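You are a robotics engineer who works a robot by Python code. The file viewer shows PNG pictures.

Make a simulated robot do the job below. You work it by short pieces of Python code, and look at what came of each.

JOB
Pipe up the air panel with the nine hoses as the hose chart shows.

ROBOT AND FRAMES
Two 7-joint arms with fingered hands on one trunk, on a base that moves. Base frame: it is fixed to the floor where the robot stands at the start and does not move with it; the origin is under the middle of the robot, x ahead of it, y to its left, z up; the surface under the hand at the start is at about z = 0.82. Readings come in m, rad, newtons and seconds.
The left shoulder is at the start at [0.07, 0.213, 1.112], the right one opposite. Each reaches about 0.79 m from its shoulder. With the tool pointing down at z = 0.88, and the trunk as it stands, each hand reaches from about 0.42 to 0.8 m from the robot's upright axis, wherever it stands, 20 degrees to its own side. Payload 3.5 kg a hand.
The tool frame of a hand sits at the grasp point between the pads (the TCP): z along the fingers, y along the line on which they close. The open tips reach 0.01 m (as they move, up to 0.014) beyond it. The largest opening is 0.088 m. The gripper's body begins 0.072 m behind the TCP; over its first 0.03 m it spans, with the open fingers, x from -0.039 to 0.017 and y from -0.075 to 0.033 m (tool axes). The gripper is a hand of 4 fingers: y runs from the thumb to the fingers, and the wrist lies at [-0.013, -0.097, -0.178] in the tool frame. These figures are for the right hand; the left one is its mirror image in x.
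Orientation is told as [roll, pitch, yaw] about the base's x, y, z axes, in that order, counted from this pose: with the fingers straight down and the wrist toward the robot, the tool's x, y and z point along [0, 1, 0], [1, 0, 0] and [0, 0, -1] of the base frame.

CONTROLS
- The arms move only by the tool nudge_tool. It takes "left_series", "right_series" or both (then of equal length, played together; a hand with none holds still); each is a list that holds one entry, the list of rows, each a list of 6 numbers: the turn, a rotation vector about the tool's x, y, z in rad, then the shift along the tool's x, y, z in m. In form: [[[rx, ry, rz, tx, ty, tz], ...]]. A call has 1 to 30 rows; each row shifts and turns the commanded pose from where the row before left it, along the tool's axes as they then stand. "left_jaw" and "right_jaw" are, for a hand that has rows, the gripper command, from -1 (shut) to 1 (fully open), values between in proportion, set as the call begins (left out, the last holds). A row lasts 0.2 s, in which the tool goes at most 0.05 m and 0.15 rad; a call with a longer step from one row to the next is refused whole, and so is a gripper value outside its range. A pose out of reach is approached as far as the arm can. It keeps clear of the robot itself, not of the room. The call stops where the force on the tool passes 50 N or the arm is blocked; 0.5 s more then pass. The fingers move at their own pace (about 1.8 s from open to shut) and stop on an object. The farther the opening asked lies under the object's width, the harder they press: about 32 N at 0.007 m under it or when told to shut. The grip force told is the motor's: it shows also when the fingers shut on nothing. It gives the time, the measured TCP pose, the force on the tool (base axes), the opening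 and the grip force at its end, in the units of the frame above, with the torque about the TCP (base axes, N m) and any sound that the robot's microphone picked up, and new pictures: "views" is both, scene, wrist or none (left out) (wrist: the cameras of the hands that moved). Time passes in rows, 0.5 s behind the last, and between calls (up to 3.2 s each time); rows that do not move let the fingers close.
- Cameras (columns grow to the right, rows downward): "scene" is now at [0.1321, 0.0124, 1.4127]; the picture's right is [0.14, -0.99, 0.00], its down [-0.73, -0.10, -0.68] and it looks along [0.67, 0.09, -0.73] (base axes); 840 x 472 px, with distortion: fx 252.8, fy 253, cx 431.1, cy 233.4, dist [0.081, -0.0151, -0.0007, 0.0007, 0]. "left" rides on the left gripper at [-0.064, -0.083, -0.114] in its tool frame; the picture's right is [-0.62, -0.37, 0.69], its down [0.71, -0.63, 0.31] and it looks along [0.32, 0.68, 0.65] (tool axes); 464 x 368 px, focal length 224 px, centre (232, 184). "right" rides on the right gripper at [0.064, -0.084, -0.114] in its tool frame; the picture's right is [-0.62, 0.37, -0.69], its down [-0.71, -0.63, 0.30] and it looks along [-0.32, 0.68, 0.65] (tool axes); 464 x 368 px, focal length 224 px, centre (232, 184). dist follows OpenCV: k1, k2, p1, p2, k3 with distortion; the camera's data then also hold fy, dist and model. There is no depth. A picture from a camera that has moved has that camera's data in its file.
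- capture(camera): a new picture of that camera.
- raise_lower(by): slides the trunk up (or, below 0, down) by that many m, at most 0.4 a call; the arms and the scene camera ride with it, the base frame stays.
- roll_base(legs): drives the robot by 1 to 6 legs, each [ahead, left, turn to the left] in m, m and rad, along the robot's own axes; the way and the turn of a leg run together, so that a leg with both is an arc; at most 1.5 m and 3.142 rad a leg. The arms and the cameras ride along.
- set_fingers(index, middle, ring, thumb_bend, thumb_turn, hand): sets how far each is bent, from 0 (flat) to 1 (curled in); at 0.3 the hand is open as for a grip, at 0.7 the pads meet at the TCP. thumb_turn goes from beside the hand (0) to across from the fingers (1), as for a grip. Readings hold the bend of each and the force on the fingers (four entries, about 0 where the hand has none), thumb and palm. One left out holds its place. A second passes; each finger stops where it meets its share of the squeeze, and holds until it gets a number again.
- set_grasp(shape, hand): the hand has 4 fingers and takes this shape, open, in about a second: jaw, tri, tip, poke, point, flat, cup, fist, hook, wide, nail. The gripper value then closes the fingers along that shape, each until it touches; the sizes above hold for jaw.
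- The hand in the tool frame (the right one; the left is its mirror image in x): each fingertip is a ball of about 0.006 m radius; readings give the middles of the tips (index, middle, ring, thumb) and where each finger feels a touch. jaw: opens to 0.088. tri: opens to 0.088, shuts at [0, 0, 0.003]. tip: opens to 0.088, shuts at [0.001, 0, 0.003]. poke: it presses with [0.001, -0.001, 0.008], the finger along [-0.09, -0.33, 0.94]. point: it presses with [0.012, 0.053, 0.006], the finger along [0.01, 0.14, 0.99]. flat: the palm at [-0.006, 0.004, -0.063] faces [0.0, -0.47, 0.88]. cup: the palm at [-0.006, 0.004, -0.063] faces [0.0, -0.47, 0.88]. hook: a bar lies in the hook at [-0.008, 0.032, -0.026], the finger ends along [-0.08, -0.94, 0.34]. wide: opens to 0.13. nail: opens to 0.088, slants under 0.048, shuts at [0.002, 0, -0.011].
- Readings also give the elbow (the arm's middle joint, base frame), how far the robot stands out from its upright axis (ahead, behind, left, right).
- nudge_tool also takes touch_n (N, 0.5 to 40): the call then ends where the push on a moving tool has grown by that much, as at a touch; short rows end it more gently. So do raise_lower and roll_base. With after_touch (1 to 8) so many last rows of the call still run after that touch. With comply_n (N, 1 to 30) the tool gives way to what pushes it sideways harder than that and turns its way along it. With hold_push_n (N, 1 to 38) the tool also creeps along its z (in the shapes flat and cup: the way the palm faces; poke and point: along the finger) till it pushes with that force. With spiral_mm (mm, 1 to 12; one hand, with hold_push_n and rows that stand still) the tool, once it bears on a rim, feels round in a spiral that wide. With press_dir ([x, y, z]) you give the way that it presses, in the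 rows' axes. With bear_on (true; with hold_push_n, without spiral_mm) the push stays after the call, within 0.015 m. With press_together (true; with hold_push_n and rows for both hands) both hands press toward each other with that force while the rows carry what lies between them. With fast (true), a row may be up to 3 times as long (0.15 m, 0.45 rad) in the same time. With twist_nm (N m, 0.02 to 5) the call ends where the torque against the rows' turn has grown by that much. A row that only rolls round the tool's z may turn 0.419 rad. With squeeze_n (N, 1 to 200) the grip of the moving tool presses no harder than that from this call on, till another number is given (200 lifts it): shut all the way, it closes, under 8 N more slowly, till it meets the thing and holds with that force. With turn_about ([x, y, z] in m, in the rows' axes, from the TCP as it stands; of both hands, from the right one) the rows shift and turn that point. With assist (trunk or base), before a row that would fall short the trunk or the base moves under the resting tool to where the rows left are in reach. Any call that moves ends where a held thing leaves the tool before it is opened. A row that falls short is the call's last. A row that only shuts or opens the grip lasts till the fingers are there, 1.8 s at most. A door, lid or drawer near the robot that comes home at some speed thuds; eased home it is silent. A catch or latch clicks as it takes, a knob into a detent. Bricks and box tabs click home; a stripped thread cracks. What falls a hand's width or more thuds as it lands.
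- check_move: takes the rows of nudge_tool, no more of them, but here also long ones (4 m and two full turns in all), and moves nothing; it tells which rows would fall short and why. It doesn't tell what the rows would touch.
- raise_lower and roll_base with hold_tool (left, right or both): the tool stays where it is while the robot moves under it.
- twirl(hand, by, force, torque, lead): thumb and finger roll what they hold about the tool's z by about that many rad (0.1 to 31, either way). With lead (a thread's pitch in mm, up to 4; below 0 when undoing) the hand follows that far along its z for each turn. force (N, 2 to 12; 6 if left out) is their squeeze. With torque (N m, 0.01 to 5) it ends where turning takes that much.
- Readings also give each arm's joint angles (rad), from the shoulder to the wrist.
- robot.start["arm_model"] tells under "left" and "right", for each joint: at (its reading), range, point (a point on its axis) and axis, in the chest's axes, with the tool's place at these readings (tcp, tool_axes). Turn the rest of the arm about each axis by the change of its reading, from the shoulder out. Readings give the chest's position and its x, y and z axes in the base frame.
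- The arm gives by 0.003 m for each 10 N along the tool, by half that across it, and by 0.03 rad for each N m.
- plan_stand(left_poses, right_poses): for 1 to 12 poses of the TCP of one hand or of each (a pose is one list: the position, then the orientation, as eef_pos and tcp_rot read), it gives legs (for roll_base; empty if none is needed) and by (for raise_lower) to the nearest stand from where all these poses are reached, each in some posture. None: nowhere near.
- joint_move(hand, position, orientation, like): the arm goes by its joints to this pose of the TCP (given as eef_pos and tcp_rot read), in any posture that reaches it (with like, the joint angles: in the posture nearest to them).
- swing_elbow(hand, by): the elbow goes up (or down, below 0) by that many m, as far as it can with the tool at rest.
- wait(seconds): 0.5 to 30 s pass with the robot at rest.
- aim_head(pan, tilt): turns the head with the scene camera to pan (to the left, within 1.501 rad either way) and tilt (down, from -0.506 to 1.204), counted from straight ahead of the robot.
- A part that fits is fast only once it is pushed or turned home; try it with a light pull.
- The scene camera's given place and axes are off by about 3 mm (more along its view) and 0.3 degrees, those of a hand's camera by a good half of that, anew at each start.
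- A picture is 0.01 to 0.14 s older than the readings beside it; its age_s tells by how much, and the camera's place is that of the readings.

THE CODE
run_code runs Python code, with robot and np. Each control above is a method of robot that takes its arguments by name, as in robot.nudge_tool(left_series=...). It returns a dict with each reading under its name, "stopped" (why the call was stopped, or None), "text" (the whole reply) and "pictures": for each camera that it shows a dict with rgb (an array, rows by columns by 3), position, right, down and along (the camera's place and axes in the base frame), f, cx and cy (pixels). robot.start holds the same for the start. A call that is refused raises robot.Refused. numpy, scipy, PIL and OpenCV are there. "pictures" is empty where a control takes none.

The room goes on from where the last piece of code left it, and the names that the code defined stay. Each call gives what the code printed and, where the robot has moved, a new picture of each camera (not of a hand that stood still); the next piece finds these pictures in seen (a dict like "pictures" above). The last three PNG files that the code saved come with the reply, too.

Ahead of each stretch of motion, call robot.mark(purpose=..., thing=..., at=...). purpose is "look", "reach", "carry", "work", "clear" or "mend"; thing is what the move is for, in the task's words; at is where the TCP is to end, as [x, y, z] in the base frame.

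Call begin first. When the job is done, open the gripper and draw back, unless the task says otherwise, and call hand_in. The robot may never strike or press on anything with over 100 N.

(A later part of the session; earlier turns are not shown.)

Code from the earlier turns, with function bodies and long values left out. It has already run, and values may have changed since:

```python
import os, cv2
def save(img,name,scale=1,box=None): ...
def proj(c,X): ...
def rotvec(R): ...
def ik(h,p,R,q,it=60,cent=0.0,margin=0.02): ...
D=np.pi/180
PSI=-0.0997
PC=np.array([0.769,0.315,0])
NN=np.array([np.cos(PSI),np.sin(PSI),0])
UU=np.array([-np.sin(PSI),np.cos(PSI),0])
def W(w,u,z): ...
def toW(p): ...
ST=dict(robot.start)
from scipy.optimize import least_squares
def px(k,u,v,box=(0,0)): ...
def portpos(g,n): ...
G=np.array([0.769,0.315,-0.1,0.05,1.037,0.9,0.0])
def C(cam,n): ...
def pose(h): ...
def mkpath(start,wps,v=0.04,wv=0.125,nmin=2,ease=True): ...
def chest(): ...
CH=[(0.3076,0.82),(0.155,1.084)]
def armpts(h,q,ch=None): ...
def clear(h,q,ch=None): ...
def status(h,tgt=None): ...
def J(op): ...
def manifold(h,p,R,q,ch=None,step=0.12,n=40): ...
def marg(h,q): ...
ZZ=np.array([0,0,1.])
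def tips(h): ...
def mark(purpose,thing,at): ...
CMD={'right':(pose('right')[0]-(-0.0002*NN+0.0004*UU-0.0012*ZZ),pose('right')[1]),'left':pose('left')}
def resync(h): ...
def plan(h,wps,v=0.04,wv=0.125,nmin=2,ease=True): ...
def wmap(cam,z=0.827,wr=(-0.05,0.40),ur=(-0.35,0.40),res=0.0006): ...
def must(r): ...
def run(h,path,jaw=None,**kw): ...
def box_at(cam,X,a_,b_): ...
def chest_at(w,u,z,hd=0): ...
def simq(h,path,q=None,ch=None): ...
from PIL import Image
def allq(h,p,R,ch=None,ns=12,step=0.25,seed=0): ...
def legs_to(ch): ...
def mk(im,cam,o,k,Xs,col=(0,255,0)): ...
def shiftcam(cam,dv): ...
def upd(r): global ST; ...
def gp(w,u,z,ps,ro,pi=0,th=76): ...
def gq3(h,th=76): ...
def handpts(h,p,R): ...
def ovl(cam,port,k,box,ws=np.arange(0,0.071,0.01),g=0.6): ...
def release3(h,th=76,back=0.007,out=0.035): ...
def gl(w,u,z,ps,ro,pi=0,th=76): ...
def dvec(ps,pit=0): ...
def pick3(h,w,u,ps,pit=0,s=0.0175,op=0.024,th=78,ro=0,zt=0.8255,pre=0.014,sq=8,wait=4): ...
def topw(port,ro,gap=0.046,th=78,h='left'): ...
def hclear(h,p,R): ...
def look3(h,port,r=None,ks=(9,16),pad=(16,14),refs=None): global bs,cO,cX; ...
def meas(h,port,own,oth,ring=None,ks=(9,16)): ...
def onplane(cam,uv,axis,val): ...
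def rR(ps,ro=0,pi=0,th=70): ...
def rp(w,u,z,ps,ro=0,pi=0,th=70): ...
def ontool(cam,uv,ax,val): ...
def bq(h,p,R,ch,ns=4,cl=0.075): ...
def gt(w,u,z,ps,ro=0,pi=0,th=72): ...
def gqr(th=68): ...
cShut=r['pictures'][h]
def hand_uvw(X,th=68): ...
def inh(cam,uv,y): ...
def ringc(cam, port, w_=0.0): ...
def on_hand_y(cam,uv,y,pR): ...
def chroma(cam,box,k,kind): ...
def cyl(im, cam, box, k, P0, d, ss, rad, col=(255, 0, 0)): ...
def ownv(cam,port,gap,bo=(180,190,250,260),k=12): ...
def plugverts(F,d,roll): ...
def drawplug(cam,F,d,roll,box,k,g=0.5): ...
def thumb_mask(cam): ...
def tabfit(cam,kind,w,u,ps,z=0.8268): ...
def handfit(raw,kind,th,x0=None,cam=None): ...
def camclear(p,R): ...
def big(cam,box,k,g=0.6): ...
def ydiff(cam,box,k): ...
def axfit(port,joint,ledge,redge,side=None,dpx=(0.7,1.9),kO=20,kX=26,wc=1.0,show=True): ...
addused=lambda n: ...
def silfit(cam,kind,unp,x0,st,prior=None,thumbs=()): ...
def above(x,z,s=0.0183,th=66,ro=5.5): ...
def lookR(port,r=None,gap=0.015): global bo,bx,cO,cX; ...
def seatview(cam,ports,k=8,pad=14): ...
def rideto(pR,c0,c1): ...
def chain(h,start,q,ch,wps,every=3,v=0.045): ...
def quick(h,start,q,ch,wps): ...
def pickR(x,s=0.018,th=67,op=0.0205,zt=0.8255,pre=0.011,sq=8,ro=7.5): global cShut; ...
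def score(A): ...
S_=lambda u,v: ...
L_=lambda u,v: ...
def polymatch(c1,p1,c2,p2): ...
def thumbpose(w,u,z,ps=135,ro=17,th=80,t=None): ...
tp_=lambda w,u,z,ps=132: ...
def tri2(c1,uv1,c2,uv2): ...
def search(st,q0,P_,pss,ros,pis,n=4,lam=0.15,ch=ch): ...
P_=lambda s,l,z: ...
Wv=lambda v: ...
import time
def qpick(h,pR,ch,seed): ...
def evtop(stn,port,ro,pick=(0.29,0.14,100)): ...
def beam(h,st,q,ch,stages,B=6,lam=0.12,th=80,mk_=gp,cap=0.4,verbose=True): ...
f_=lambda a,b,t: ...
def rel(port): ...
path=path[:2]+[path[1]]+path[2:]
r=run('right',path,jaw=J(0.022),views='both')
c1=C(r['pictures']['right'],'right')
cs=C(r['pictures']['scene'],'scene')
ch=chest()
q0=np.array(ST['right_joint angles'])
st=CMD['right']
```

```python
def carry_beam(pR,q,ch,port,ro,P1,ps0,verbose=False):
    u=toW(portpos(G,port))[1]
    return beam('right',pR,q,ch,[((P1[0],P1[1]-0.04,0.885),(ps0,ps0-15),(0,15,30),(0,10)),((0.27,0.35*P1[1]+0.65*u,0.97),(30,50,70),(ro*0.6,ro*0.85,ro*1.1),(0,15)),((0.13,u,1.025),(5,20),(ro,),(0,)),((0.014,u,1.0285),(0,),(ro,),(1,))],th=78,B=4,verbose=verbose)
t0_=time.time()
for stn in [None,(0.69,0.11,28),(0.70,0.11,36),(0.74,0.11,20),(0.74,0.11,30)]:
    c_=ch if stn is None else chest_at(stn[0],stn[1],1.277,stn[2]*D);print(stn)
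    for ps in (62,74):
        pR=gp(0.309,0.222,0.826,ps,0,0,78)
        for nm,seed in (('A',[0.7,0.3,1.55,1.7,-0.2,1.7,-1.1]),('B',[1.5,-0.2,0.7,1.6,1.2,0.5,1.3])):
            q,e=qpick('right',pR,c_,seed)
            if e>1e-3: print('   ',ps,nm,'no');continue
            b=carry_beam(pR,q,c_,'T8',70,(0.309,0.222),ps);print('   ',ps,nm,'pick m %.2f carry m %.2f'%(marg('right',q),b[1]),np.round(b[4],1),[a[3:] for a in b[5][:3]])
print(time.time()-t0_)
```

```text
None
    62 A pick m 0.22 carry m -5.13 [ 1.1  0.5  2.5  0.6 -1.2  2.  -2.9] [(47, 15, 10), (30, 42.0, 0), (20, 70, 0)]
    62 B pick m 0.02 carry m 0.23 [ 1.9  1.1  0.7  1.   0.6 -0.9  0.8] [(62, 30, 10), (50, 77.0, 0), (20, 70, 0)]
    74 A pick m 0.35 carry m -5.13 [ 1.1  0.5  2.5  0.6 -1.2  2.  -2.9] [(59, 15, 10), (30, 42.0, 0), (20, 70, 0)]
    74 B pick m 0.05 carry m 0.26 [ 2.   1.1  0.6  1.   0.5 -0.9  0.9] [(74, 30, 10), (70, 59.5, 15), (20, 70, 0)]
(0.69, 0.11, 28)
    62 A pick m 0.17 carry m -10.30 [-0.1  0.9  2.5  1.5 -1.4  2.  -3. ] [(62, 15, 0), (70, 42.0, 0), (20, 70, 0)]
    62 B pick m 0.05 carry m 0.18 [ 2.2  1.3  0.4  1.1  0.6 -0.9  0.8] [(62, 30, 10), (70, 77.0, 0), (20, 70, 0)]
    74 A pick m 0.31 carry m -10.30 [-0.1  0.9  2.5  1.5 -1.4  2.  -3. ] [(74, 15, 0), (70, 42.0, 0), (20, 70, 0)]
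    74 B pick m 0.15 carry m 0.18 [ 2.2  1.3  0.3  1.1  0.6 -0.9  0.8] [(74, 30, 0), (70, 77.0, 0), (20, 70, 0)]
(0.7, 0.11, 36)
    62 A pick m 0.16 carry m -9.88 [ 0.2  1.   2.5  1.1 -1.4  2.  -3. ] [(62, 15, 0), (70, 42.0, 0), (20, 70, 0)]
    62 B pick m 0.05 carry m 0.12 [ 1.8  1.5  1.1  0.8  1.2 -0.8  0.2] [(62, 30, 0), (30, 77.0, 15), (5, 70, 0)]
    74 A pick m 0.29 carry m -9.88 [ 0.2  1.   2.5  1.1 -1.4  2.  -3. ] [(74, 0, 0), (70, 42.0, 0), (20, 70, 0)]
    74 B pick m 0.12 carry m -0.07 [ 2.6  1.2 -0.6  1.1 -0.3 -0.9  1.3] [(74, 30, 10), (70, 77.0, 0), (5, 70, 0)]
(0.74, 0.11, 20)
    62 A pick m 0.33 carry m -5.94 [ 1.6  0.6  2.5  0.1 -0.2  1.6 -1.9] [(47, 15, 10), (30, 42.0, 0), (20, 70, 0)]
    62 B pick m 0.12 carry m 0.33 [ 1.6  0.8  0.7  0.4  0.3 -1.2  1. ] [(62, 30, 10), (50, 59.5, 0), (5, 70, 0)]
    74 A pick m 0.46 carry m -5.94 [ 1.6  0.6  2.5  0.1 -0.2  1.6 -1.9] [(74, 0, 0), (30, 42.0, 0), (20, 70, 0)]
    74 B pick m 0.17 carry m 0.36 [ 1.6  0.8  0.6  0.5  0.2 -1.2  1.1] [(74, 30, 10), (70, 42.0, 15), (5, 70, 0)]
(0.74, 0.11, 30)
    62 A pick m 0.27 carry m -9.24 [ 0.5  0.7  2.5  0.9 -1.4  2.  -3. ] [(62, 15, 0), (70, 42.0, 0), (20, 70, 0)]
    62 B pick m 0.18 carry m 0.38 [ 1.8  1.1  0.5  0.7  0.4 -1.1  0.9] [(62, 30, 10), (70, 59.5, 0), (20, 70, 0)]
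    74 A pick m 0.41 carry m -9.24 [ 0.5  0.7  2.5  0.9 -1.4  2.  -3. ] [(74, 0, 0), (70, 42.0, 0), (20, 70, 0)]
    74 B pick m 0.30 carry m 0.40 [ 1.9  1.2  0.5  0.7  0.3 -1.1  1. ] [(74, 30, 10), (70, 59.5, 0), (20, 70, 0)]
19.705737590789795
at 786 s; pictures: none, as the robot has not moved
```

```python
PK=dict(T8=(0.309,0.222,66,70),T5=(0.265,0.233,112,70),T6=(0.179,0.308,45,70),T9=(0.298,0.121,92,70),T7=(0.227,0.119,106,35))
def cwps(w,u0,ps,port,ro):
    u=toW(portpos(G,port))[1]
    return [gp(max(w,0.27),u0-0.04,0.885,min(ps,75),30,10,78),gp(0.27,0.35*u0+0.65*u,0.97,min(ps,60),max(ro*0.85,50),0,78),gp(0.13,u,1.025,18,ro,0,78),gp(0.014,u,1.0285,0,ro,1,78)]
def bestB(pR,c_):
    q,e=qpick('right',pR,c_,[1.5,-0.1,0.7,1.6,1.1,0.5,1.2])
    if e>1e-3: return None
    qs=[x for x in manifold('right',pR[0],pR[1],q,c_,step=0.12,n=10) if x[6]>0.2] or [q];return max(qs,key=lambda x:marg('right',x))
t0_=time.time()
for stn in [(0.74,0.11,30),(0.77,0.11,30),(0.77,0.11,38),(0.74,0.11,40),(0.78,0.10,46),(0.75,0.14,32),(0.80,0.12,40)]:
    c_=chest_at(stn[0],stn[1],1.277,stn[2]*D);o=[]
    for port,(w,u,ps,ro) in PK.items():
        pR=gp(w,u,0.826,ps,0,0,78);q=bestB(pR,c_)
        if q is None: o.append((port,None));continue
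        e_,q_,m,_=quick('right',pR,q,c_,cwps(w,u,ps,port,ro));o.append((port,round(float(marg('right',q)),2),round(float(m),2),round(float(q_[3]),1)))
    print(stn,o)
print(time.time()-t0_,ST['stands out'])
```

```text
(0.74, 0.11, 30) [('T8', 0.25, 0.07, 0.7), ('T5', 0.37, 0.45, 1.2), ('T6', None), ('T9', 0.45, 0.16, 0.2), ('T7', 0.34, 0.4, 1.2)]
(0.77, 0.11, 30) [('T8', 0.3, 0.09, 0.2), ('T5', 0.35, 0.44, 0.9), ('T6', None), ('T9', 0.51, -0.69, 0.1), ('T7', 0.41, 0.47, 1.0)]
(0.77, 0.11, 38) [('T8', 0.37, -0.11, 0.4), ('T5', 0.46, 0.35, 1.0), ('T6', 0.28, 0.19, 0.7), ('T9', 0.44, -0.31, 0.4), ('T7', 0.47, 0.51, 1.1)]
(0.74, 0.11, 40) [('T8', 0.29, -0.09, 0.8), ('T5', 0.57, 0.06, 1.3), ('T6', 0.31, -0.05, 1.0), ('T9', 0.37, 0.06, 0.4), ('T7', 0.43, 0.4, 1.3)]
(0.78, 0.1, 46) [('T8', 0.44, -0.25, 0.3), ('T5', 0.56, 0.19, 1.1), ('T6', 0.42, -0.08, 0.7), ('T9', 0.41, -3.54, 0.3), ('T7', 0.53, 0.37, 1.0)]
(0.75, 0.14, 32) [('T8', 0.3, 0.14, 0.4), ('T5', 0.37, 0.45, 1.1), ('T6', 0.26, 0.24, 0.7), ('T9', 0.41, -0.35, 0.4), ('T7', 0.33, 0.38, 1.1)]
(0.8, 0.12, 40) [('T8', 0.45, -0.75, 0.1), ('T5', 0.48, 0.44, 0.8), ('T6', 0.35, 0.18, 0.4), ('T9', 0.48, -1.15, 0.1), ('T7', 0.51, 0.5, 0.8)]
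1.0916035175323486 [0.611, 0.265, 0.493, 0.441]
at 786 s; pictures: none, as the robot has not moved
```

```python
S5=chest_at(0.748,0.118,1.277,35*D);ch=chest();q0=np.array(ST['right_joint angles'])
for mid in [gp(0.30,0.02,0.95,100,15,0,80),gp(0.30,0.02,0.94,80,15,0,80),gp(0.31,0.03,0.93,65,10,0,80)]:
    path0=plan('right',[rp(0.09,-0.045,0.965,-3,-14,0,72),gp(0.20,-0.05,0.975,145,18,-5,95),mid],v=0.04,wv=0.13);res=simq('right',path0);print(len(path0),np.round(res[0],2),res[1:],min(hclear('right',*x_)[0] for x_ in path0))
    e1=rideto(mid,ch,S5);print('  after drive',toW(e1[0]))
    p2=mkpath(e1,[gp(0.312,0.215,0.86,64,0,0,78),gp(0.309,0.222,0.826,64,0,0,78)]);r2=simq('right',p2,q=res[0],ch=S5);print('   ',np.round(r2[0],2),r2[1:])
pR=gp(0.309,0.222,0.826,64,0,0,78);qB=bestB(pR,S5);print(np.round(qB,2),marg('right',qB))
for ro in (70,55): b=carry_beam(pR,qB,S5,'T8',ro,(0.309,0.222),64,True)
```

```text
15 [ 2.22  0.57  0.26  2.43  0.39  0.58 -0.01] (0.08, 0.128, 0.0) 0.093
  after drive [0.3492 0.1517 0.9552]
    [ 1.61 -0.2   0.4   1.79  1.05  0.43  1.62] (0.08, 0.371, 0.0)
18 [2.14 0.37 0.32 2.44 0.56 0.65 0.63] (0.06, 0.128, 0.0) 0.093
  after drive [0.3493 0.1513 0.9452]
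    [ 1.62 -0.23  0.38  1.8   1.03  0.42  1.64] (0.1, 0.391, 0.0)
20 [ 2.04 -0.04  0.39  2.45  0.81  0.66  1.44] (0.02, 0.128, 0.004) 0.093
  after drive [0.3619 0.1581 0.9353]
    [ 1.64 -0.28  0.32  1.81  0.97  0.39  1.67] (0.12, 0.423, 0.0)
[ 1.56 -0.1   0.52  1.78  1.17  0.5   1.56] 0.2989749569641251
margin 0.32 rot 2.71 [(0.309, 0.182, 0.885, 49, 30, 0), (0.27, np.float64(-0.01977083030104207), 0.97, 70, 77.0, 0), (0.13, np.float64(-0.1499551235400647), 1.025, 20, 70, 0), (0.014, np.float64(-0.1499551235400647), 1.0285, 0, 70, 1)] [ 1.86  1.25  0.4   0.63  0.27 -1.18  0.97]
margin -0.08 rot 2.29 [(0.309, 0.182, 0.885, 64, 30, 0), (0.27, np.float64(-0.01977083030104207), 0.97, 70, 60.50000000000001, 0), (0.13, np.float64(-0.1499551235400647), 1.025, 5, 55, 0), (0.014, np.float64(-0.1499551235400647), 1.0285, 0, 55, 1)] [ 2.27  1.11 -0.18  0.92  0.16 -0.93  1.13]
at 786 s; pictures: none, as the robot has not moved
```

```python
mid=gp(0.285,-0.02,0.915,105,12,0,80)
path0=plan('right',[rp(0.095,-0.045,0.955,-4,-14,0,72),gp(0.20,-0.05,0.955,145,16,-5,95),mid],v=0.04,wv=0.13);res=simq('right',path0);print(len(path0),np.round(res[0],2),res[1:],min(hclear('right',*x_)[0] for x_ in path0))
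assert res[1]>0.1 and res[3]<0.003
HV=gp(0.3095,0.2215,0.853,64,0,0,78);mark('reach','blue hose end for TOOL GRIP',gp(0.309,0.222,0.826,64,0,0,78)[0])
must(run('right',path0,jaw=J(0.024)))
lg=legs_to(S5);print(lg);r=upd(robot.roll_base(legs=lg));print(r['stopped'],toW(chest()[0]),(ST['robot x, y, heading'][2]-PSI)/D);resync('right');resync('left');status('right')
cs=C(r['pictures']['scene'],'scene');Image.fromarray(wmap(cs,wr=(-0.05,0.42),ur=(-0.30,0.40),res=0.0006)).save('c.png')
path=plan('right',[gp(0.315,0.195,0.885,74,3,0,78),HV],v=0.035,wv=0.12);res=simq('right',path);print(len(path),np.round(res[0],2),res[1:])
assert res[3]<0.003
r=must(run('right',path,views='wrist'));cr=C(r['pictures']['right'],'right')
Image.fromarray(wmap(cr,wr=(0.24,0.36),ur=(0.16,0.28),res=0.00015)).save('b.png');x=tabfit(cr,'blue',0.301,0.238,62)
```

```text
14 [ 2.14  0.85  0.15  2.34  0.2   0.61 -0.52] (0.17, 0.124, 0.0) 0.092
right W[ 0.2851 -0.0212  0.917 ] F[-0.7, -0.1, -0.5] w0.0224 grip0.0 stop=None err [ 1.3 -0.7 -0.2] 0.003 
   q [ 2.15  0.85  0.13  2.35  0.19  0.61 -0.52] elb [ 0.31 -0.23  1.36] chart [0.316, 0.205, 0.203, 0.173, 0.256] chestz 1.2734
[[-0.03626146082897996, 0.048503215019622965, 0.26250741142527423]]
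None [0.7479 0.1179 1.2739] 35.33442497983889
right W[0.3241 0.1178 0.9183] F[-0.2, -0.5, -0.1] w0.0224 grip0.0 stop=None 
   q [ 2.15  0.85  0.13  2.35  0.19  0.61 -0.53] elb [ 0.3  -0.09  1.36] chart [0.325, 0.288, 0.296, 0.304, 0.376] chestz 1.2739
10 [ 1.65 -0.07  0.56  1.88  1.22  0.47  1.59] (0.14, 0.295, 0.0)
right W[0.3084 0.2215 0.855 ] F[-0.3, 0.1, -0.2] w0.0224 grip0.0 stop=None err [-0.9  1.  -0.4] 0.007 
   q [ 1.65 -0.08  0.55  1.89  1.21  0.48  1.6 ] elb [0.35 0.18 1.27] chart [0.454, 0.467, 0.459, 0.416, 0.505] chestz 1.2744
front face [  0.3003   0.2382  63.2407 -17.9447] cost 11.1
at 795 s; pictures: scene, right, left, c.png, b.png, a.png
```

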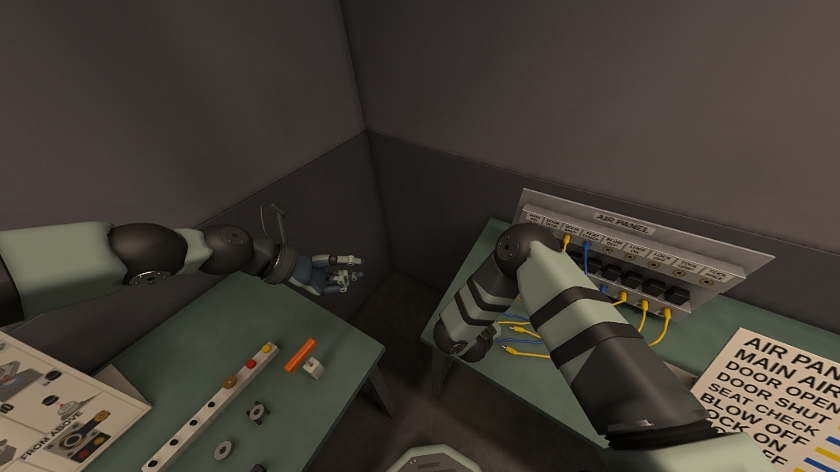

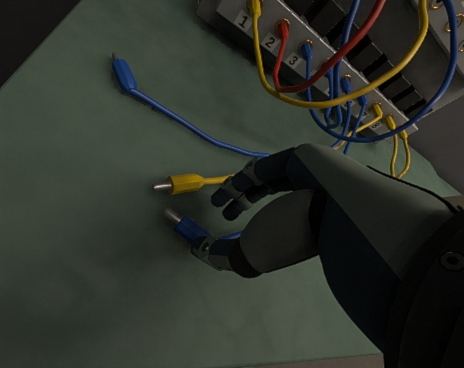

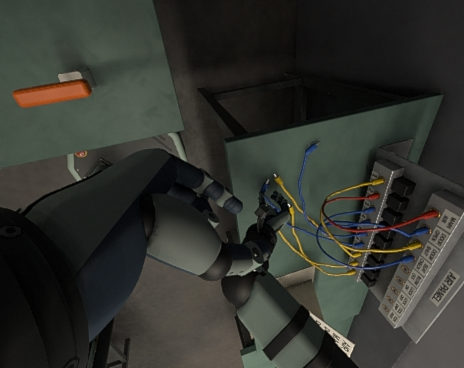

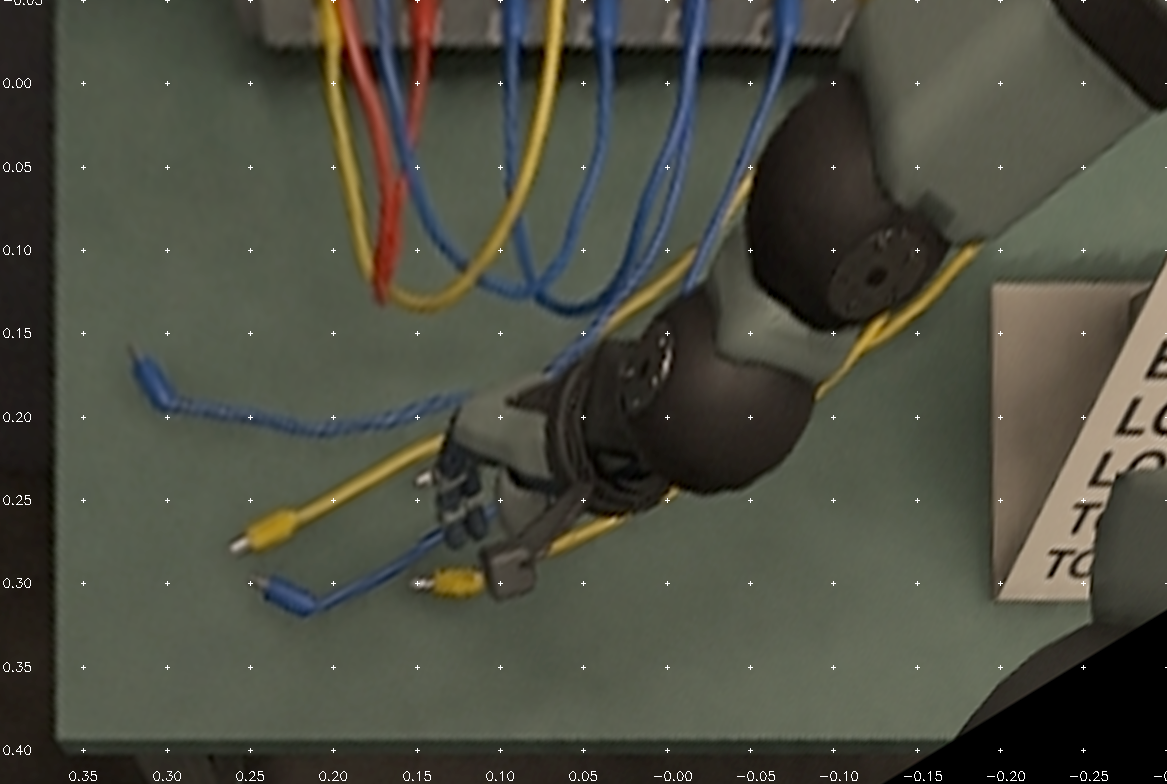

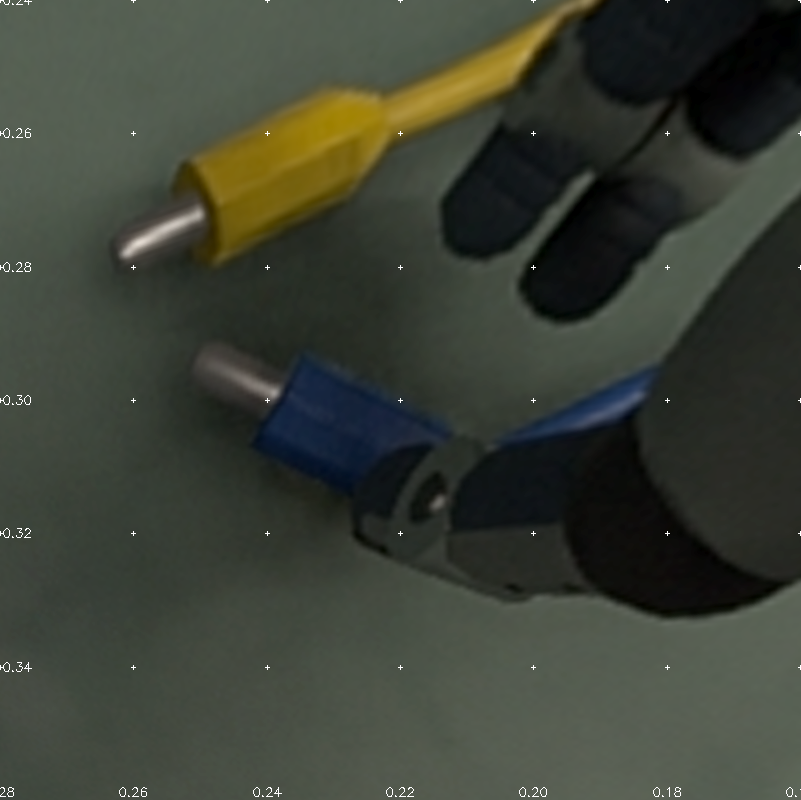

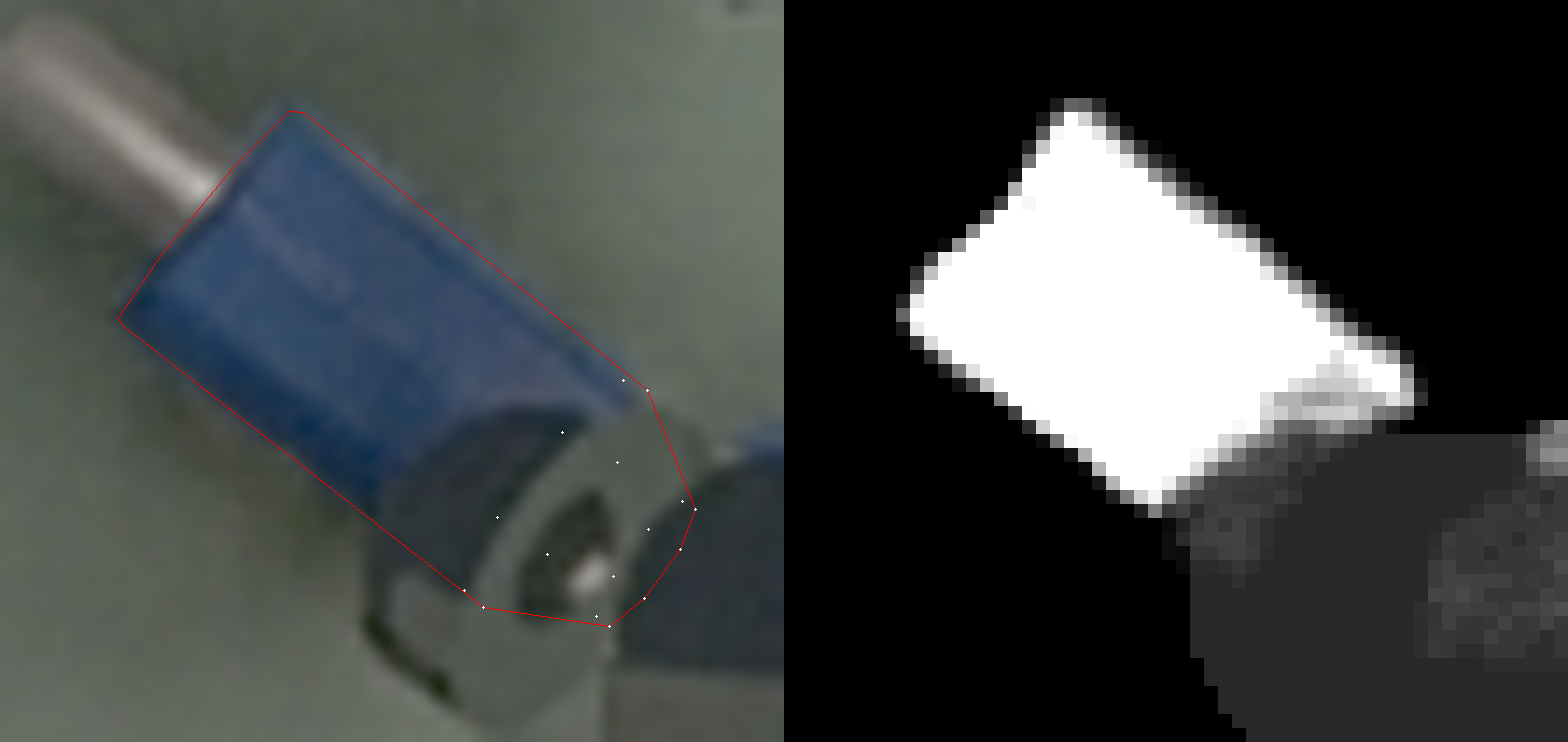

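```python
def pickN(x,thing,s=0.0178,th=79,op=0.022,sq=9):
    global cShut,cLift,TH_
    h='right';c_=toW(W(x[0],x[1],0.8268)-0.012*dvec(x[2]));TH_=th
    r=pick3(h,c_[0],c_[1],x[2],0,s=s,op=op,th=th,sq=sq,pre=0.012,wait=2);cShut=C(r['pictures'][h],h);cShut['pose']=pose(h)
    p,R=CMD[h];mark('carry',thing,p+0.014*ZZ)
    r=run(h,[(p+0.004*ZZ,R),(p+0.014*ZZ,R)],views='wrist');gq3(h,th);cLift=C(r['pictures'][h],h)
    save(np.hstack([big(c,(168,183,238,253),11,0.55) for c in (cShut,cLift)]),'a.png');return r
r=pickN(x,'blue hose end to TOOL GRIP')
q0=np.array(ST['right_joint angles']);ch=chest();b=carry_beam(CMD['right'],q0,ch,'T8',70,(0.309,0.222),63,True)
```

```text
right W[0.3072 0.2201 0.838 ] F[-0.2, 0.7, 0.5] w0.0211 grip0.1 stop=None err [-1.3 -0.7 -1.9] 0.005 
   q [ 1.61 -0.08  0.54  1.83  1.19  0.47  1.58] elb [0.35 0.18 1.26] chart [0.451, 0.463, 0.457, 0.415, 0.504] chestz 1.2744
   above [[0.2891, 0.2183, 0.8369], [0.2948, 0.2074, 0.8327], [0.3226, 0.2281, 0.8356]] 0.0211
right W[0.3075 0.221  0.8326] F[0.4, 0.5, 0.4] w0.0209 grip0.1 stop=stopped in row 4 (right hand): the force on the tool changed by as much as was asked; the commanded pose now lies on the row's line, as far along as the tool got err [-1.   0.2  4.2] 0.005 
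   q [ 1.59 -0.09  0.53  1.81  1.18  0.48  1.57] elb [0.35 0.18 1.25] chart [0.451, 0.463, 0.457, 0.416, 0.504] chestz 1.2744
   down [[0.2894, 0.2192, 0.8315], [0.2948, 0.2085, 0.8274], [0.3225, 0.2293, 0.8294]]
right W[0.3073 0.2207 0.8328] F[0.1, 0.1, 1.0] w0.0081 grip8.8 stop=None 
   q [ 1.59 -0.09  0.53  1.81  1.18  0.48  1.57] elb [0.35 0.18 1.25] chart [0.45, 0.462, 0.457, 0.416, 0.503] chestz 1.2744
   tips [0.0078, 0.0117, 0.0043] [0.0001, -0.0103, 0.0024] ff [4.6, 4.1, 0.1, 0.1, 9.2, 0.0] touch [[0.0074, 0.0079, 0.0044], [-0.0052, 0.0085, 0.0028], None, [-0.0009, -0.0059, 0.0026]] t 798.9
   gq3 (out,fwd) [(0.2, -0.4), (0.1, 1.7), (0.4, -0.9)] ff [4.6, 4.1, 0.1, 0.1, 9.2, 0.0] tips [[7.8, 11.7, 4.3], [-6.9, 12.4, 2.4], [0.1, -10.3, 2.4]] w 0.0081 grip 8.8
right W[0.3086 0.2207 0.8463] F[0.1, -0.1, -0.1] w0.0081 grip8.9 stop=None err [ 1.1 -0.3 -0.3] 0.002 
   q [ 1.63 -0.08  0.55  1.85  1.2   0.46  1.59] elb [0.35 0.18 1.27] chart [0.453, 0.466, 0.46, 0.416, 0.506] chestz 1.2744
   gq3 (out,fwd) [(1.0, -0.2), (1.4, 0.9), (-0.1, 0.2)] ff [4.2, 4.5, 0.0, 0.1, 8.9, 0.0] tips [[7.8, 11.7, 4.3], [-6.9, 12.4, 2.4], [0.1, -10.3, 2.4]] w 0.0081 grip 8.9
margin 0.33 rot 2.74 [(0.309, 0.182, 0.885, 48, 15, 0), (0.27, np.float64(-0.01977083030104207), 0.97, 70, 77.0, 0), (0.13, np.float64(-0.1499551235400647), 1.025, 20, 70, 0), (0.014, np.float64(-0.1499551235400647), 1.0285, 0, 70, 1)] [ 1.88  1.25  0.42  0.63  0.35 -1.18  0.9 ]
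at 800 s; pictures: scene, right, a.png
```

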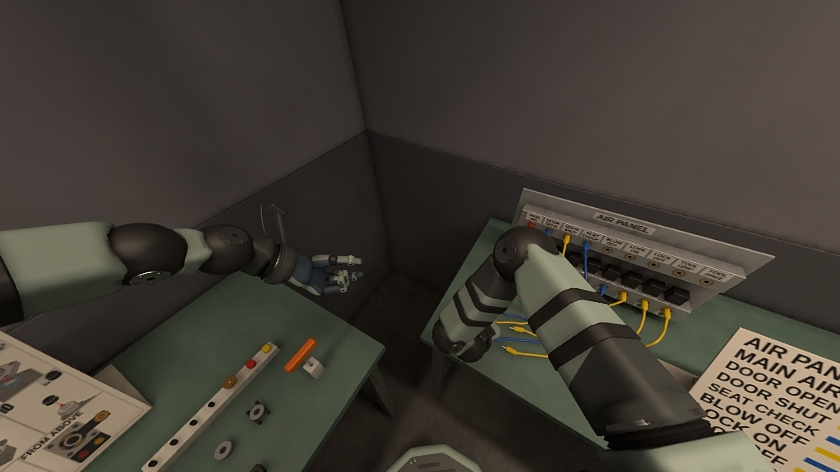

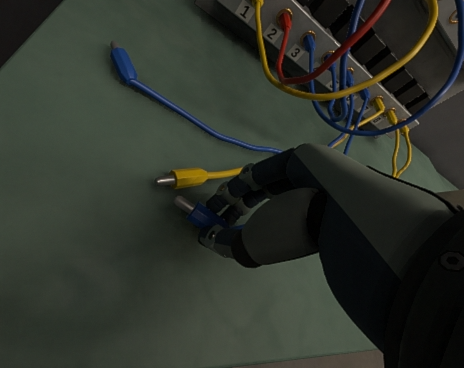

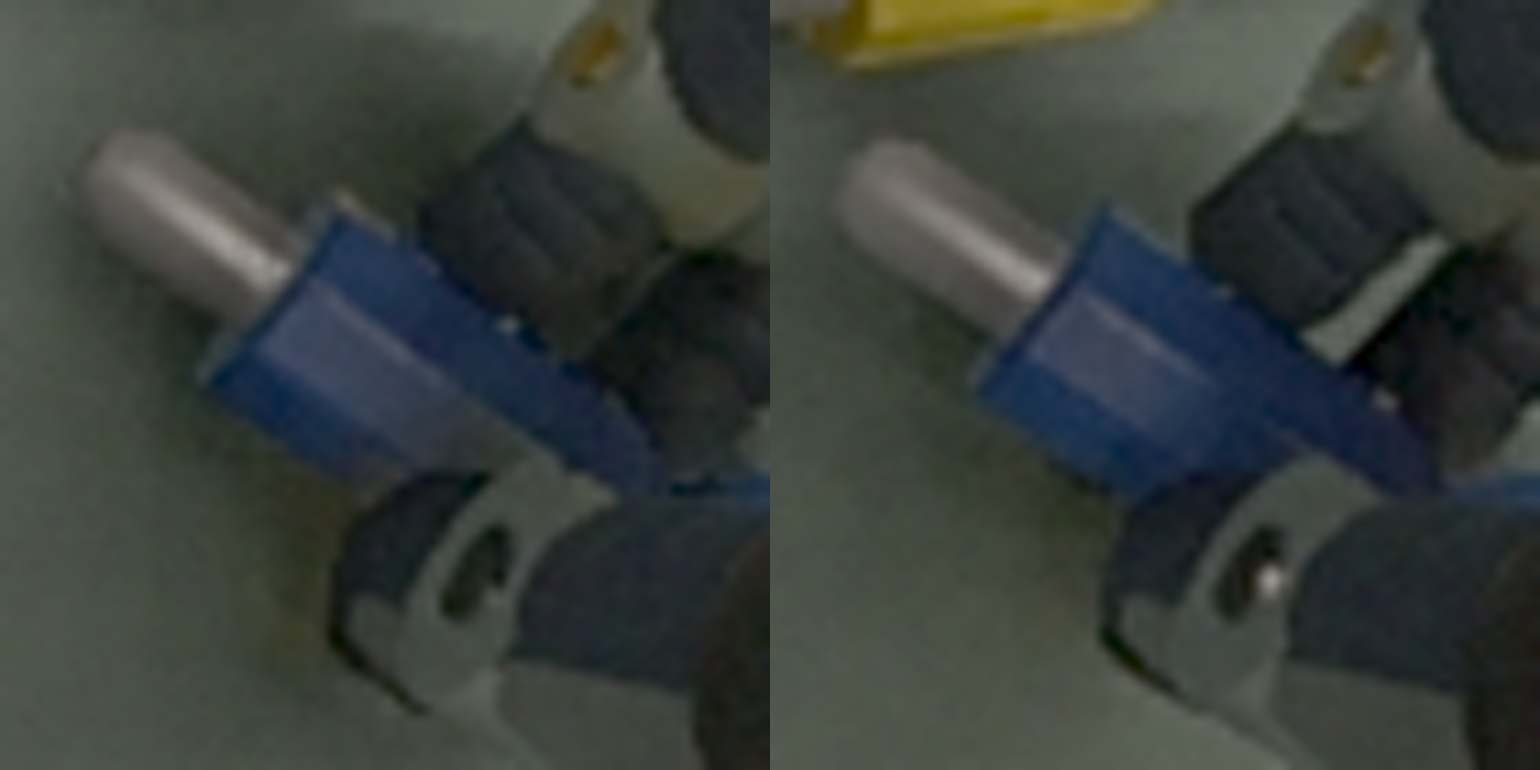

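```python
def loopclear(h,p,R,umin=0.0):
    Wp=toW(handpts(h,p,R));lim=np.interp(Wp[:,2],[0.82,0.88,0.96,1.03,1.06,1.08],[0.15,0.215,0.205,0.13,0.03,-0.1])
    return round(float(np.min(np.hypot(np.maximum(0,Wp[:,0]-lim),np.maximum(0,np.maximum(umin-Wp[:,1],Wp[:,1]-0.23))))),3)
def rep(path,q=None,umin=0.0):
    res=simq('right',path,q=q);print(len(path),np.round(res[0],2),res[1:],'hand-chart',min(hclear('right',*x_)[0] for x_ in path),'cam',min(camclear(*x_) for x_ in path),'loops',min(loopclear('right',*x_,umin) for x_ in path));return res
for port in ('T8','T9'):
    for ro in (70,55,45,35):
        print(port,ro,[hclear('right',*topw(port,ro,g,79,'right'))[0] for g in (0.07,0.046,0.014)],np.round(toW(armpts('right',q0)[3]),2) if 0 else '', 'cam',np.round(toW(topw(port,ro,0.014,79,'right')[0]+topw(port,ro,0.014,79,'right')[1]@np.array([0.064,-0.084,-0.114])),3))
for mids in ([gp(0.315,0.17,0.89,55,18,0,79),gp(0.30,0.03,0.96,58,62,0,79),gp(0.17,-0.02,1.02,35,70,0,79),gp(0.065,-0.07,1.03,8,70,0,79)],
             [gp(0.315,0.17,0.89,55,18,0,79),gp(0.30,0.02,0.96,62,68,0,79),gp(0.16,-0.03,1.02,35,72,0,79),gp(0.06,-0.08,1.03,12,70,0,79)]):
    path=plan('right',mids+[topw('T8',70,0.048,79,'right')],v=0.03,wv=0.11);rep(path)
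```

```text
T8 70 [0.026, 0.05, 0.082]  cam [-0.024 -0.24   1.151]
T8 55 [0.026, 0.05, 0.082]  cam [-0.024 -0.206  1.17 ]
T8 45 [0.026, 0.05, 0.082]  cam [-0.024 -0.18   1.178]
T8 35 [0.026, 0.05, 0.081]  cam [-0.024 -0.154  1.181]
T9 70 [0.026, 0.05, 0.082]  cam [-0.024 -0.29   1.151]
T9 55 [0.026, 0.05, 0.082]  cam [-0.024 -0.256  1.17 ]
T9 45 [0.026, 0.05, 0.082]  cam [-0.024 -0.23   1.178]
T9 35 [0.026, 0.05, 0.081]  cam [-0.024 -0.204  1.181]
24 [ 2.35  1.34  0.1   0.89  0.56 -1.03  0.72] (0.02, 0.099, 0.0) hand-chart 0.047 cam 0.154 loops 0.027
25 [ 2.26  1.35  0.25  0.85  0.68 -1.02  0.63] (0.09, 0.088, 0.0) hand-chart 0.047 cam 0.15 loops 0.021
at 800 s; pictures: none, as the robot has not moved
```

```python
CHa=np.array(CH[0]);CHb=np.array(CH[1])
def hcl_fast(Wp):
    P2=Wp[:,[0,2]];t=np.clip((P2-CHa)@(CHb-CHa)/((CHb-CHa)@(CHb-CHa)),0,1);d=np.linalg.norm(P2-CHa-t[:,None]*(CHb-CHa),axis=1)
    return np.min(np.hypot(d,Wp[:,1]-np.clip(Wp[:,1],-0.619,-0.197)))
def lcl_fast(Wp,umin):
    lim=np.interp(Wp[:,2],[0.82,0.88,0.96,1.03,1.06,1.08],[0.15,0.215,0.205,0.13,0.03,-0.1])
    dw=Wp[:,0]-lim;du=np.maximum(umin-Wp[:,1],Wp[:,1]-0.23);return np.min(np.where((dw<0)&(du<0),np.maximum(dw,du),np.hypot(np.maximum(0,dw),np.maximum(0,du))))
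def optpath(st,q0,A0,end,th=79,ch=None,n=500,umin=0.0,anchor=None,seed=0,free=(1,1,1,1,1,1),pre=(),lmin=0.025,skip_end=0):
    ch=ch or chest();o,Rc=ch;rng=np.random.default_rng(seed);A0=np.array(A0,float);sc=np.array([.012,.015,.012,7,7,7])*free
    def ev(A):
        wps=list(pre)+[gp(*a,th) for a in A]+list(end);path=mkpath(st,wps,v=0.07,wv=0.24,ease=False);q=q0;m=9;hc=9;lc=9;ee=0;ac=9;pen=0
        for i,(p,R) in enumerate(path):
            q,e,_=ik('right',Rc.T@(p-o),Rc.T@R,q,10);ee=max(ee,e);Wp=toW(handpts('right',p,R));hc=min(hc,hcl_fast(Wp))
            if i>0: m=min(m,marg('right',q));pen+=max(0,0.85-Wp[:,2].min())*(0<i<len(path)-1-skip_end)
            if i<len(path)-skip_end: lc=min(lc,lcl_fast(Wp,umin))
            if anchor is not None: pen+=max(0,np.linalg.norm(toW(p)-anchor)-0.395)
        ac=min(clear('right',q,ch)[:3]);rot=sum(np.linalg.norm(rotvec(a_[1].T@b_[1])) for a_,b_ in zip([st]+wps[:-1],wps));L=sum(np.linalg.norm(a_[0]-b_[0]) for a_,b_ in zip([st]+wps[:-1],wps))
        return min(m,0.33)-30*ee-12*max(0,0.047-hc)-10*max(0,lmin-lc)-10*max(0,0.08-ac)-0.15*rot-0.5*L-10*pen,(round(float(m),2),round(float(hc),3),round(float(lc),3),round(float(ac),3),round(float(rot),2),round(float(L),2),np.round(q,2).tolist())
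    best=A0;fb,ib=ev(A0)
    for it in range(n):
        A=best+sc*rng.standard_normal(A0.shape)*(rng.random(A0.shape)<0.35)*(1.3 if it<n/2 else 0.6);f,i_=ev(A)
        if f>fb: best,fb,ib=A,f,i_
    print(round(fb,3),ib);print(np.round(best,3).tolist());return best
t0_=time.time();q0=np.array(ST['right_joint angles'])
A8=optpath(CMD['right'],q0,[(0.315,0.17,0.89,52,18,0),(0.30,0.02,0.96,66,72,0),(0.16,-0.03,1.02,35,74,0),(0.06,-0.08,1.03,14,70,0)],[topw('T8',70,0.048,79,'right')],anchor=np.array([0.03,-0.05,0.888]),free=np.array([[1]*6]*3+[[0.3,1,0.3,1,1,1]]))
print(time.time()-t0_);path=plan('right',[gp(*a,79) for a in A8]+[topw('T8',70,0.048,79,'right')],v=0.03,wv=0.11);rep(path)
```

```text
-0.267 (0.34, 0.048, 0.026, 0.11, 2.07, 0.57, [2.29, 1.35, 0.19, 0.86, 0.64, -1.02, 0.66])
[[0.32, 0.165, 0.855, 55.907, 17.278, 0.142], [0.295, 0.05, 0.93, 38.507, 68.023, -8.776], [0.176, -0.013, 1.022, 38.741, 68.186, -9.252], [0.066, -0.071, 1.035, 9.413, 76.477, -2.506]]
12.763263463973999
27 [ 2.29  1.35  0.19  0.86  0.64 -1.02  0.66] (0.32, 0.11, 0.0) hand-chart 0.048 cam 0.16 loops 0.026
at 800 s; pictures: none, as the robot has not moved
```

```python
A8[0][2]=0.872;path=plan('right',[gp(*a,79) for a in A8]+[topw('T8',70,0.049,79,'right')],v=0.03,wv=0.11);res=rep(path);assert res[1]>0.2
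mark('carry','blue hose end to TOOL GRIP',path[-1][0])
r=must(run('right',path,views='both'));gq3('right',79)
cO=C(r['pictures']['right'],'right');cO['raw']=r['pictures']['right'];cs=C(r['pictures']['scene'],'scene');cX=C(robot.capture(camera='left')['pictures']['left'],'left')
b_=np.array((130,150,240,260));save(mk(big(cO,b_,8,0.6),cO,b_[:2],8,[portpos(G,n)-w_*NN for n in ('T6','T7','T8','T9') for w_ in (0,0.01,0.02)]),'a.png')
bs_=np.array(box_at(cs,np.array([portpos(G,'T8'),portpos(G,'T8')-0.07*NN]),16,16));save(ovl(cs,'T8',16,bs_),'b.png')
bx_=np.array(box_at(cX,np.array([portpos(G,'T8'),portpos(G,'T8')-0.07*NN]),16,16));save(ovl(cX,'T8',16,bx_),'c.png')
```

```text
27 [ 2.27  1.35  0.25  0.85  0.69 -1.02  0.61] (0.31, 0.109, 0.0) hand-chart 0.047 cam 0.159 loops 0.026
right W[ 0.0514 -0.151   1.0293] F[-0.9, 0.4, 0.2] w0.0081 grip9.3 stop=None err [1.6 1.4 0.6] 0.006 
   q [ 2.37  1.36  0.19  0.88  0.74 -0.98  0.58] elb [ 0.35 -0.22  1.3 ] chart [0.288, 0.155, 0.11, 0.081, 0.157] chestz 1.2715
   gq3 (out,fwd) [(2.4, -0.7), (1.0, 1.5), (1.1, 0.6)] ff [3.2, 4.6, 0.0, 0.0, 8.0, 0.0] tips [[8.1, 10.0, 3.1], [-6.9, 12.4, 2.4], [0.1, -9.1, 1.6]] w 0.0081 grip 9.3
at 806 s; pictures: scene, right, a.png, b.png, c.png
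```

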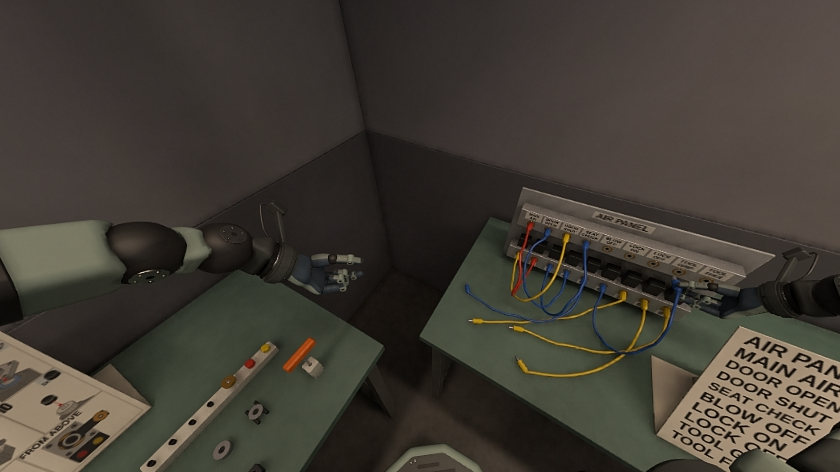

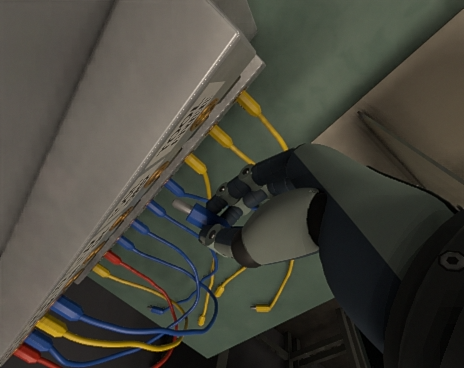

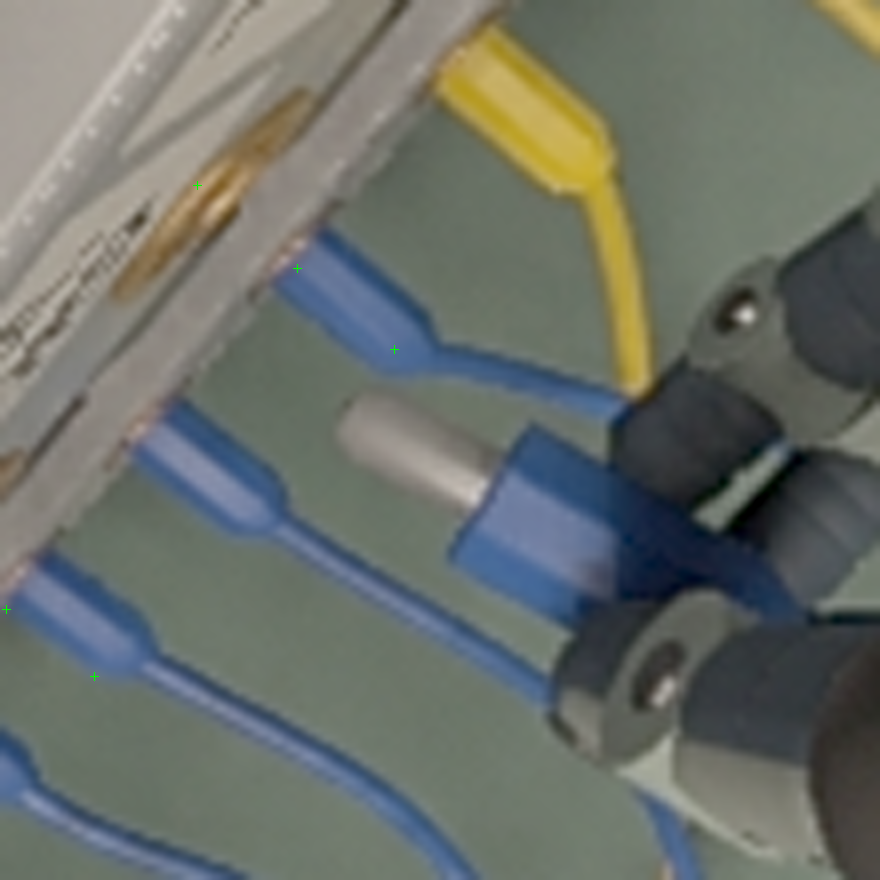

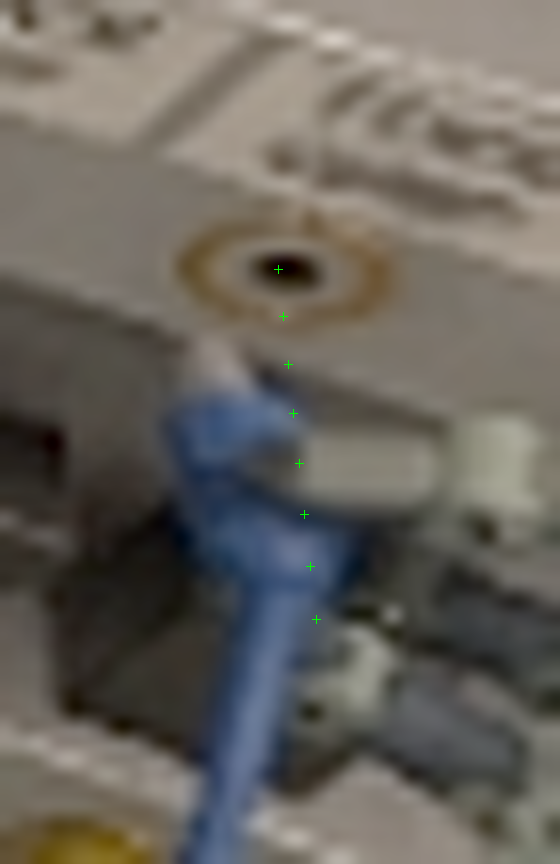

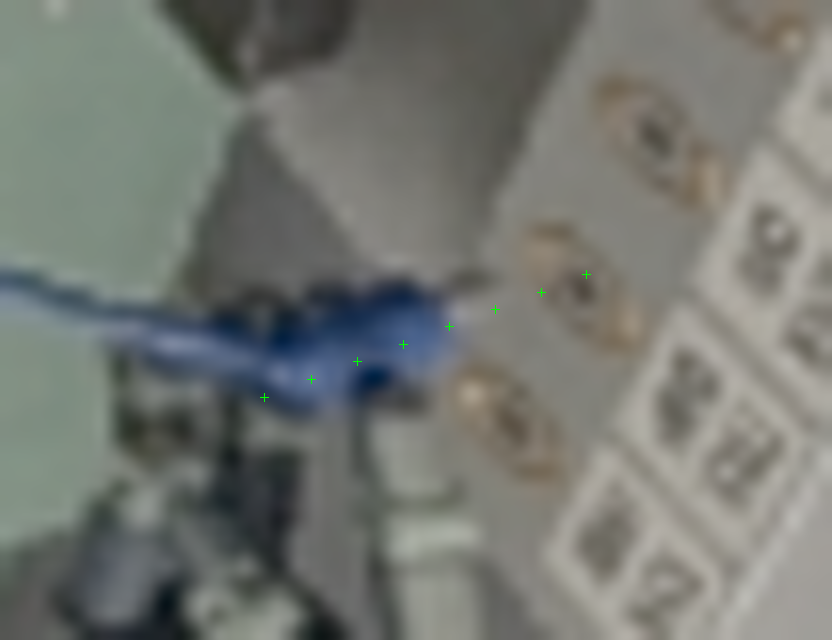

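```python
def fit3(port,obs,show=True):
    # obs: list of (cam, box, k, port pixel or None, [(s_mm, pixel, sigma_px), ...])
    P0=portpos(G,port);cams=[]
    for cam,box,k,pp,pts in obs:
        if pp is not None:
            e=np.array(px(k,*pp,box[:2]))-proj(cam,np.array([P0]))[0];dist=(P0-cam['position'])@cam['along'];f_=cam['f'] if np.isscalar(cam['f']) else cam['f'][0]
            def g_(t): return np.r_[(proj(shiftcam(cam,t),np.array([P0]))[0]-px(k,*pp,box[:2]))/0.05,t/0.003]
            cam=shiftcam(cam,least_squares(g_,np.zeros(3),x_scale=1e-3).x)
        cams.append(cam)
    def unp(x): d=NN+x[3]*UU+x[4]*ZZ;return P0-x[0]*NN+x[1]*UU+x[2]*ZZ,d/np.linalg.norm(d)
    def res(x):
        tp,d=unp(x);o=[]
        for c_,(cam,box,k,pp,pts) in zip(cams,obs):
            for s_,uv,sg in pts: o+=list((proj(c_,np.array([tp-s_*1e-3*d]))[0]-px(k,*uv,box[:2]))/sg)
        return np.r_[o,x[3]/0.4,x[4]/0.4]
    s=least_squares(res,[0.015,0,0,0,0],x_scale=[1e-3]*3+[.03,.03]);x=s.x;sd=np.sqrt(np.diag(np.linalg.inv(s.jac.T@s.jac)));tp,d=unp(x)
    print('tip (gap,du,dz) mm',np.round(x[:3]*1000,1),'+-',np.round(sd[:3]*1000,1),'yaw,pitch',np.round(np.arctan(x[3:5])/D,1),'+-',np.round(sd[3:5]/D,1),'res',np.round(s.fun,1))
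    p,R=pose('right');T=tips('right')[[0,1,3]]-tp;s_=T@d;print('tips s,r',np.round(-s_*1000,1),np.round(np.linalg.norm(T-np.outer(s_,d),axis=1)*1000,1),'in hand',np.round(R.T@(tp-p)*1000,1))
    if show:
        ims=[cyl(big(cam,box,k,0.6),c_,np.array(box),k,tp,d,[-0.0445,-0.038,-0.014,-0.014,0],[0.004,0.0073,0.0073,0.003,0.003]) for c_,(cam,box,k,pp,pts) in zip(cams,obs)]
        H=700;save(np.hstack([cv2.resize(i_,(int(i_.shape[1]*H/i_.shape[0]),H),interpolation=cv2.INTER_AREA) for i_ in ims]),'a.png')
    return toW(tp),toW(PC+d)
t8,d8=fit3('T8',[(cO,b_,8,(207,190),[(0,(343,409),0.6),(14,(492,492),0.5)]),(cs,bs_,16,(287,271),[(0,(204,338),0.5),(14,(228,415),0.5),(44.5,(280,585),0.5)]),(cX,bx_,16,(578,285),[(0,(497,300),0.8),(14,(440,322),0.6),(44.5,(275,372),0.6)])])
```

```text
tip (gap,du,dz) mm [19.5  9.2 -1.4] +- [0.2 0.5 0.6] yaw,pitch [8.8 2.8] +- [1.4 1.6] res [ 0.1 -0.1 -1.1  0.5  0.9  0.6  0.6  0.5  0.3  0.8 -0.1 -1.2 -1.4 -1.  -0.  -0.1  0.4  0.1]
tips s,r [25.1 39.7 31.6] [10.7 10.3 11.8] in hand [29.2 -0.8 16.6]
at 806 s; pictures: none, as the robot has not moved
```

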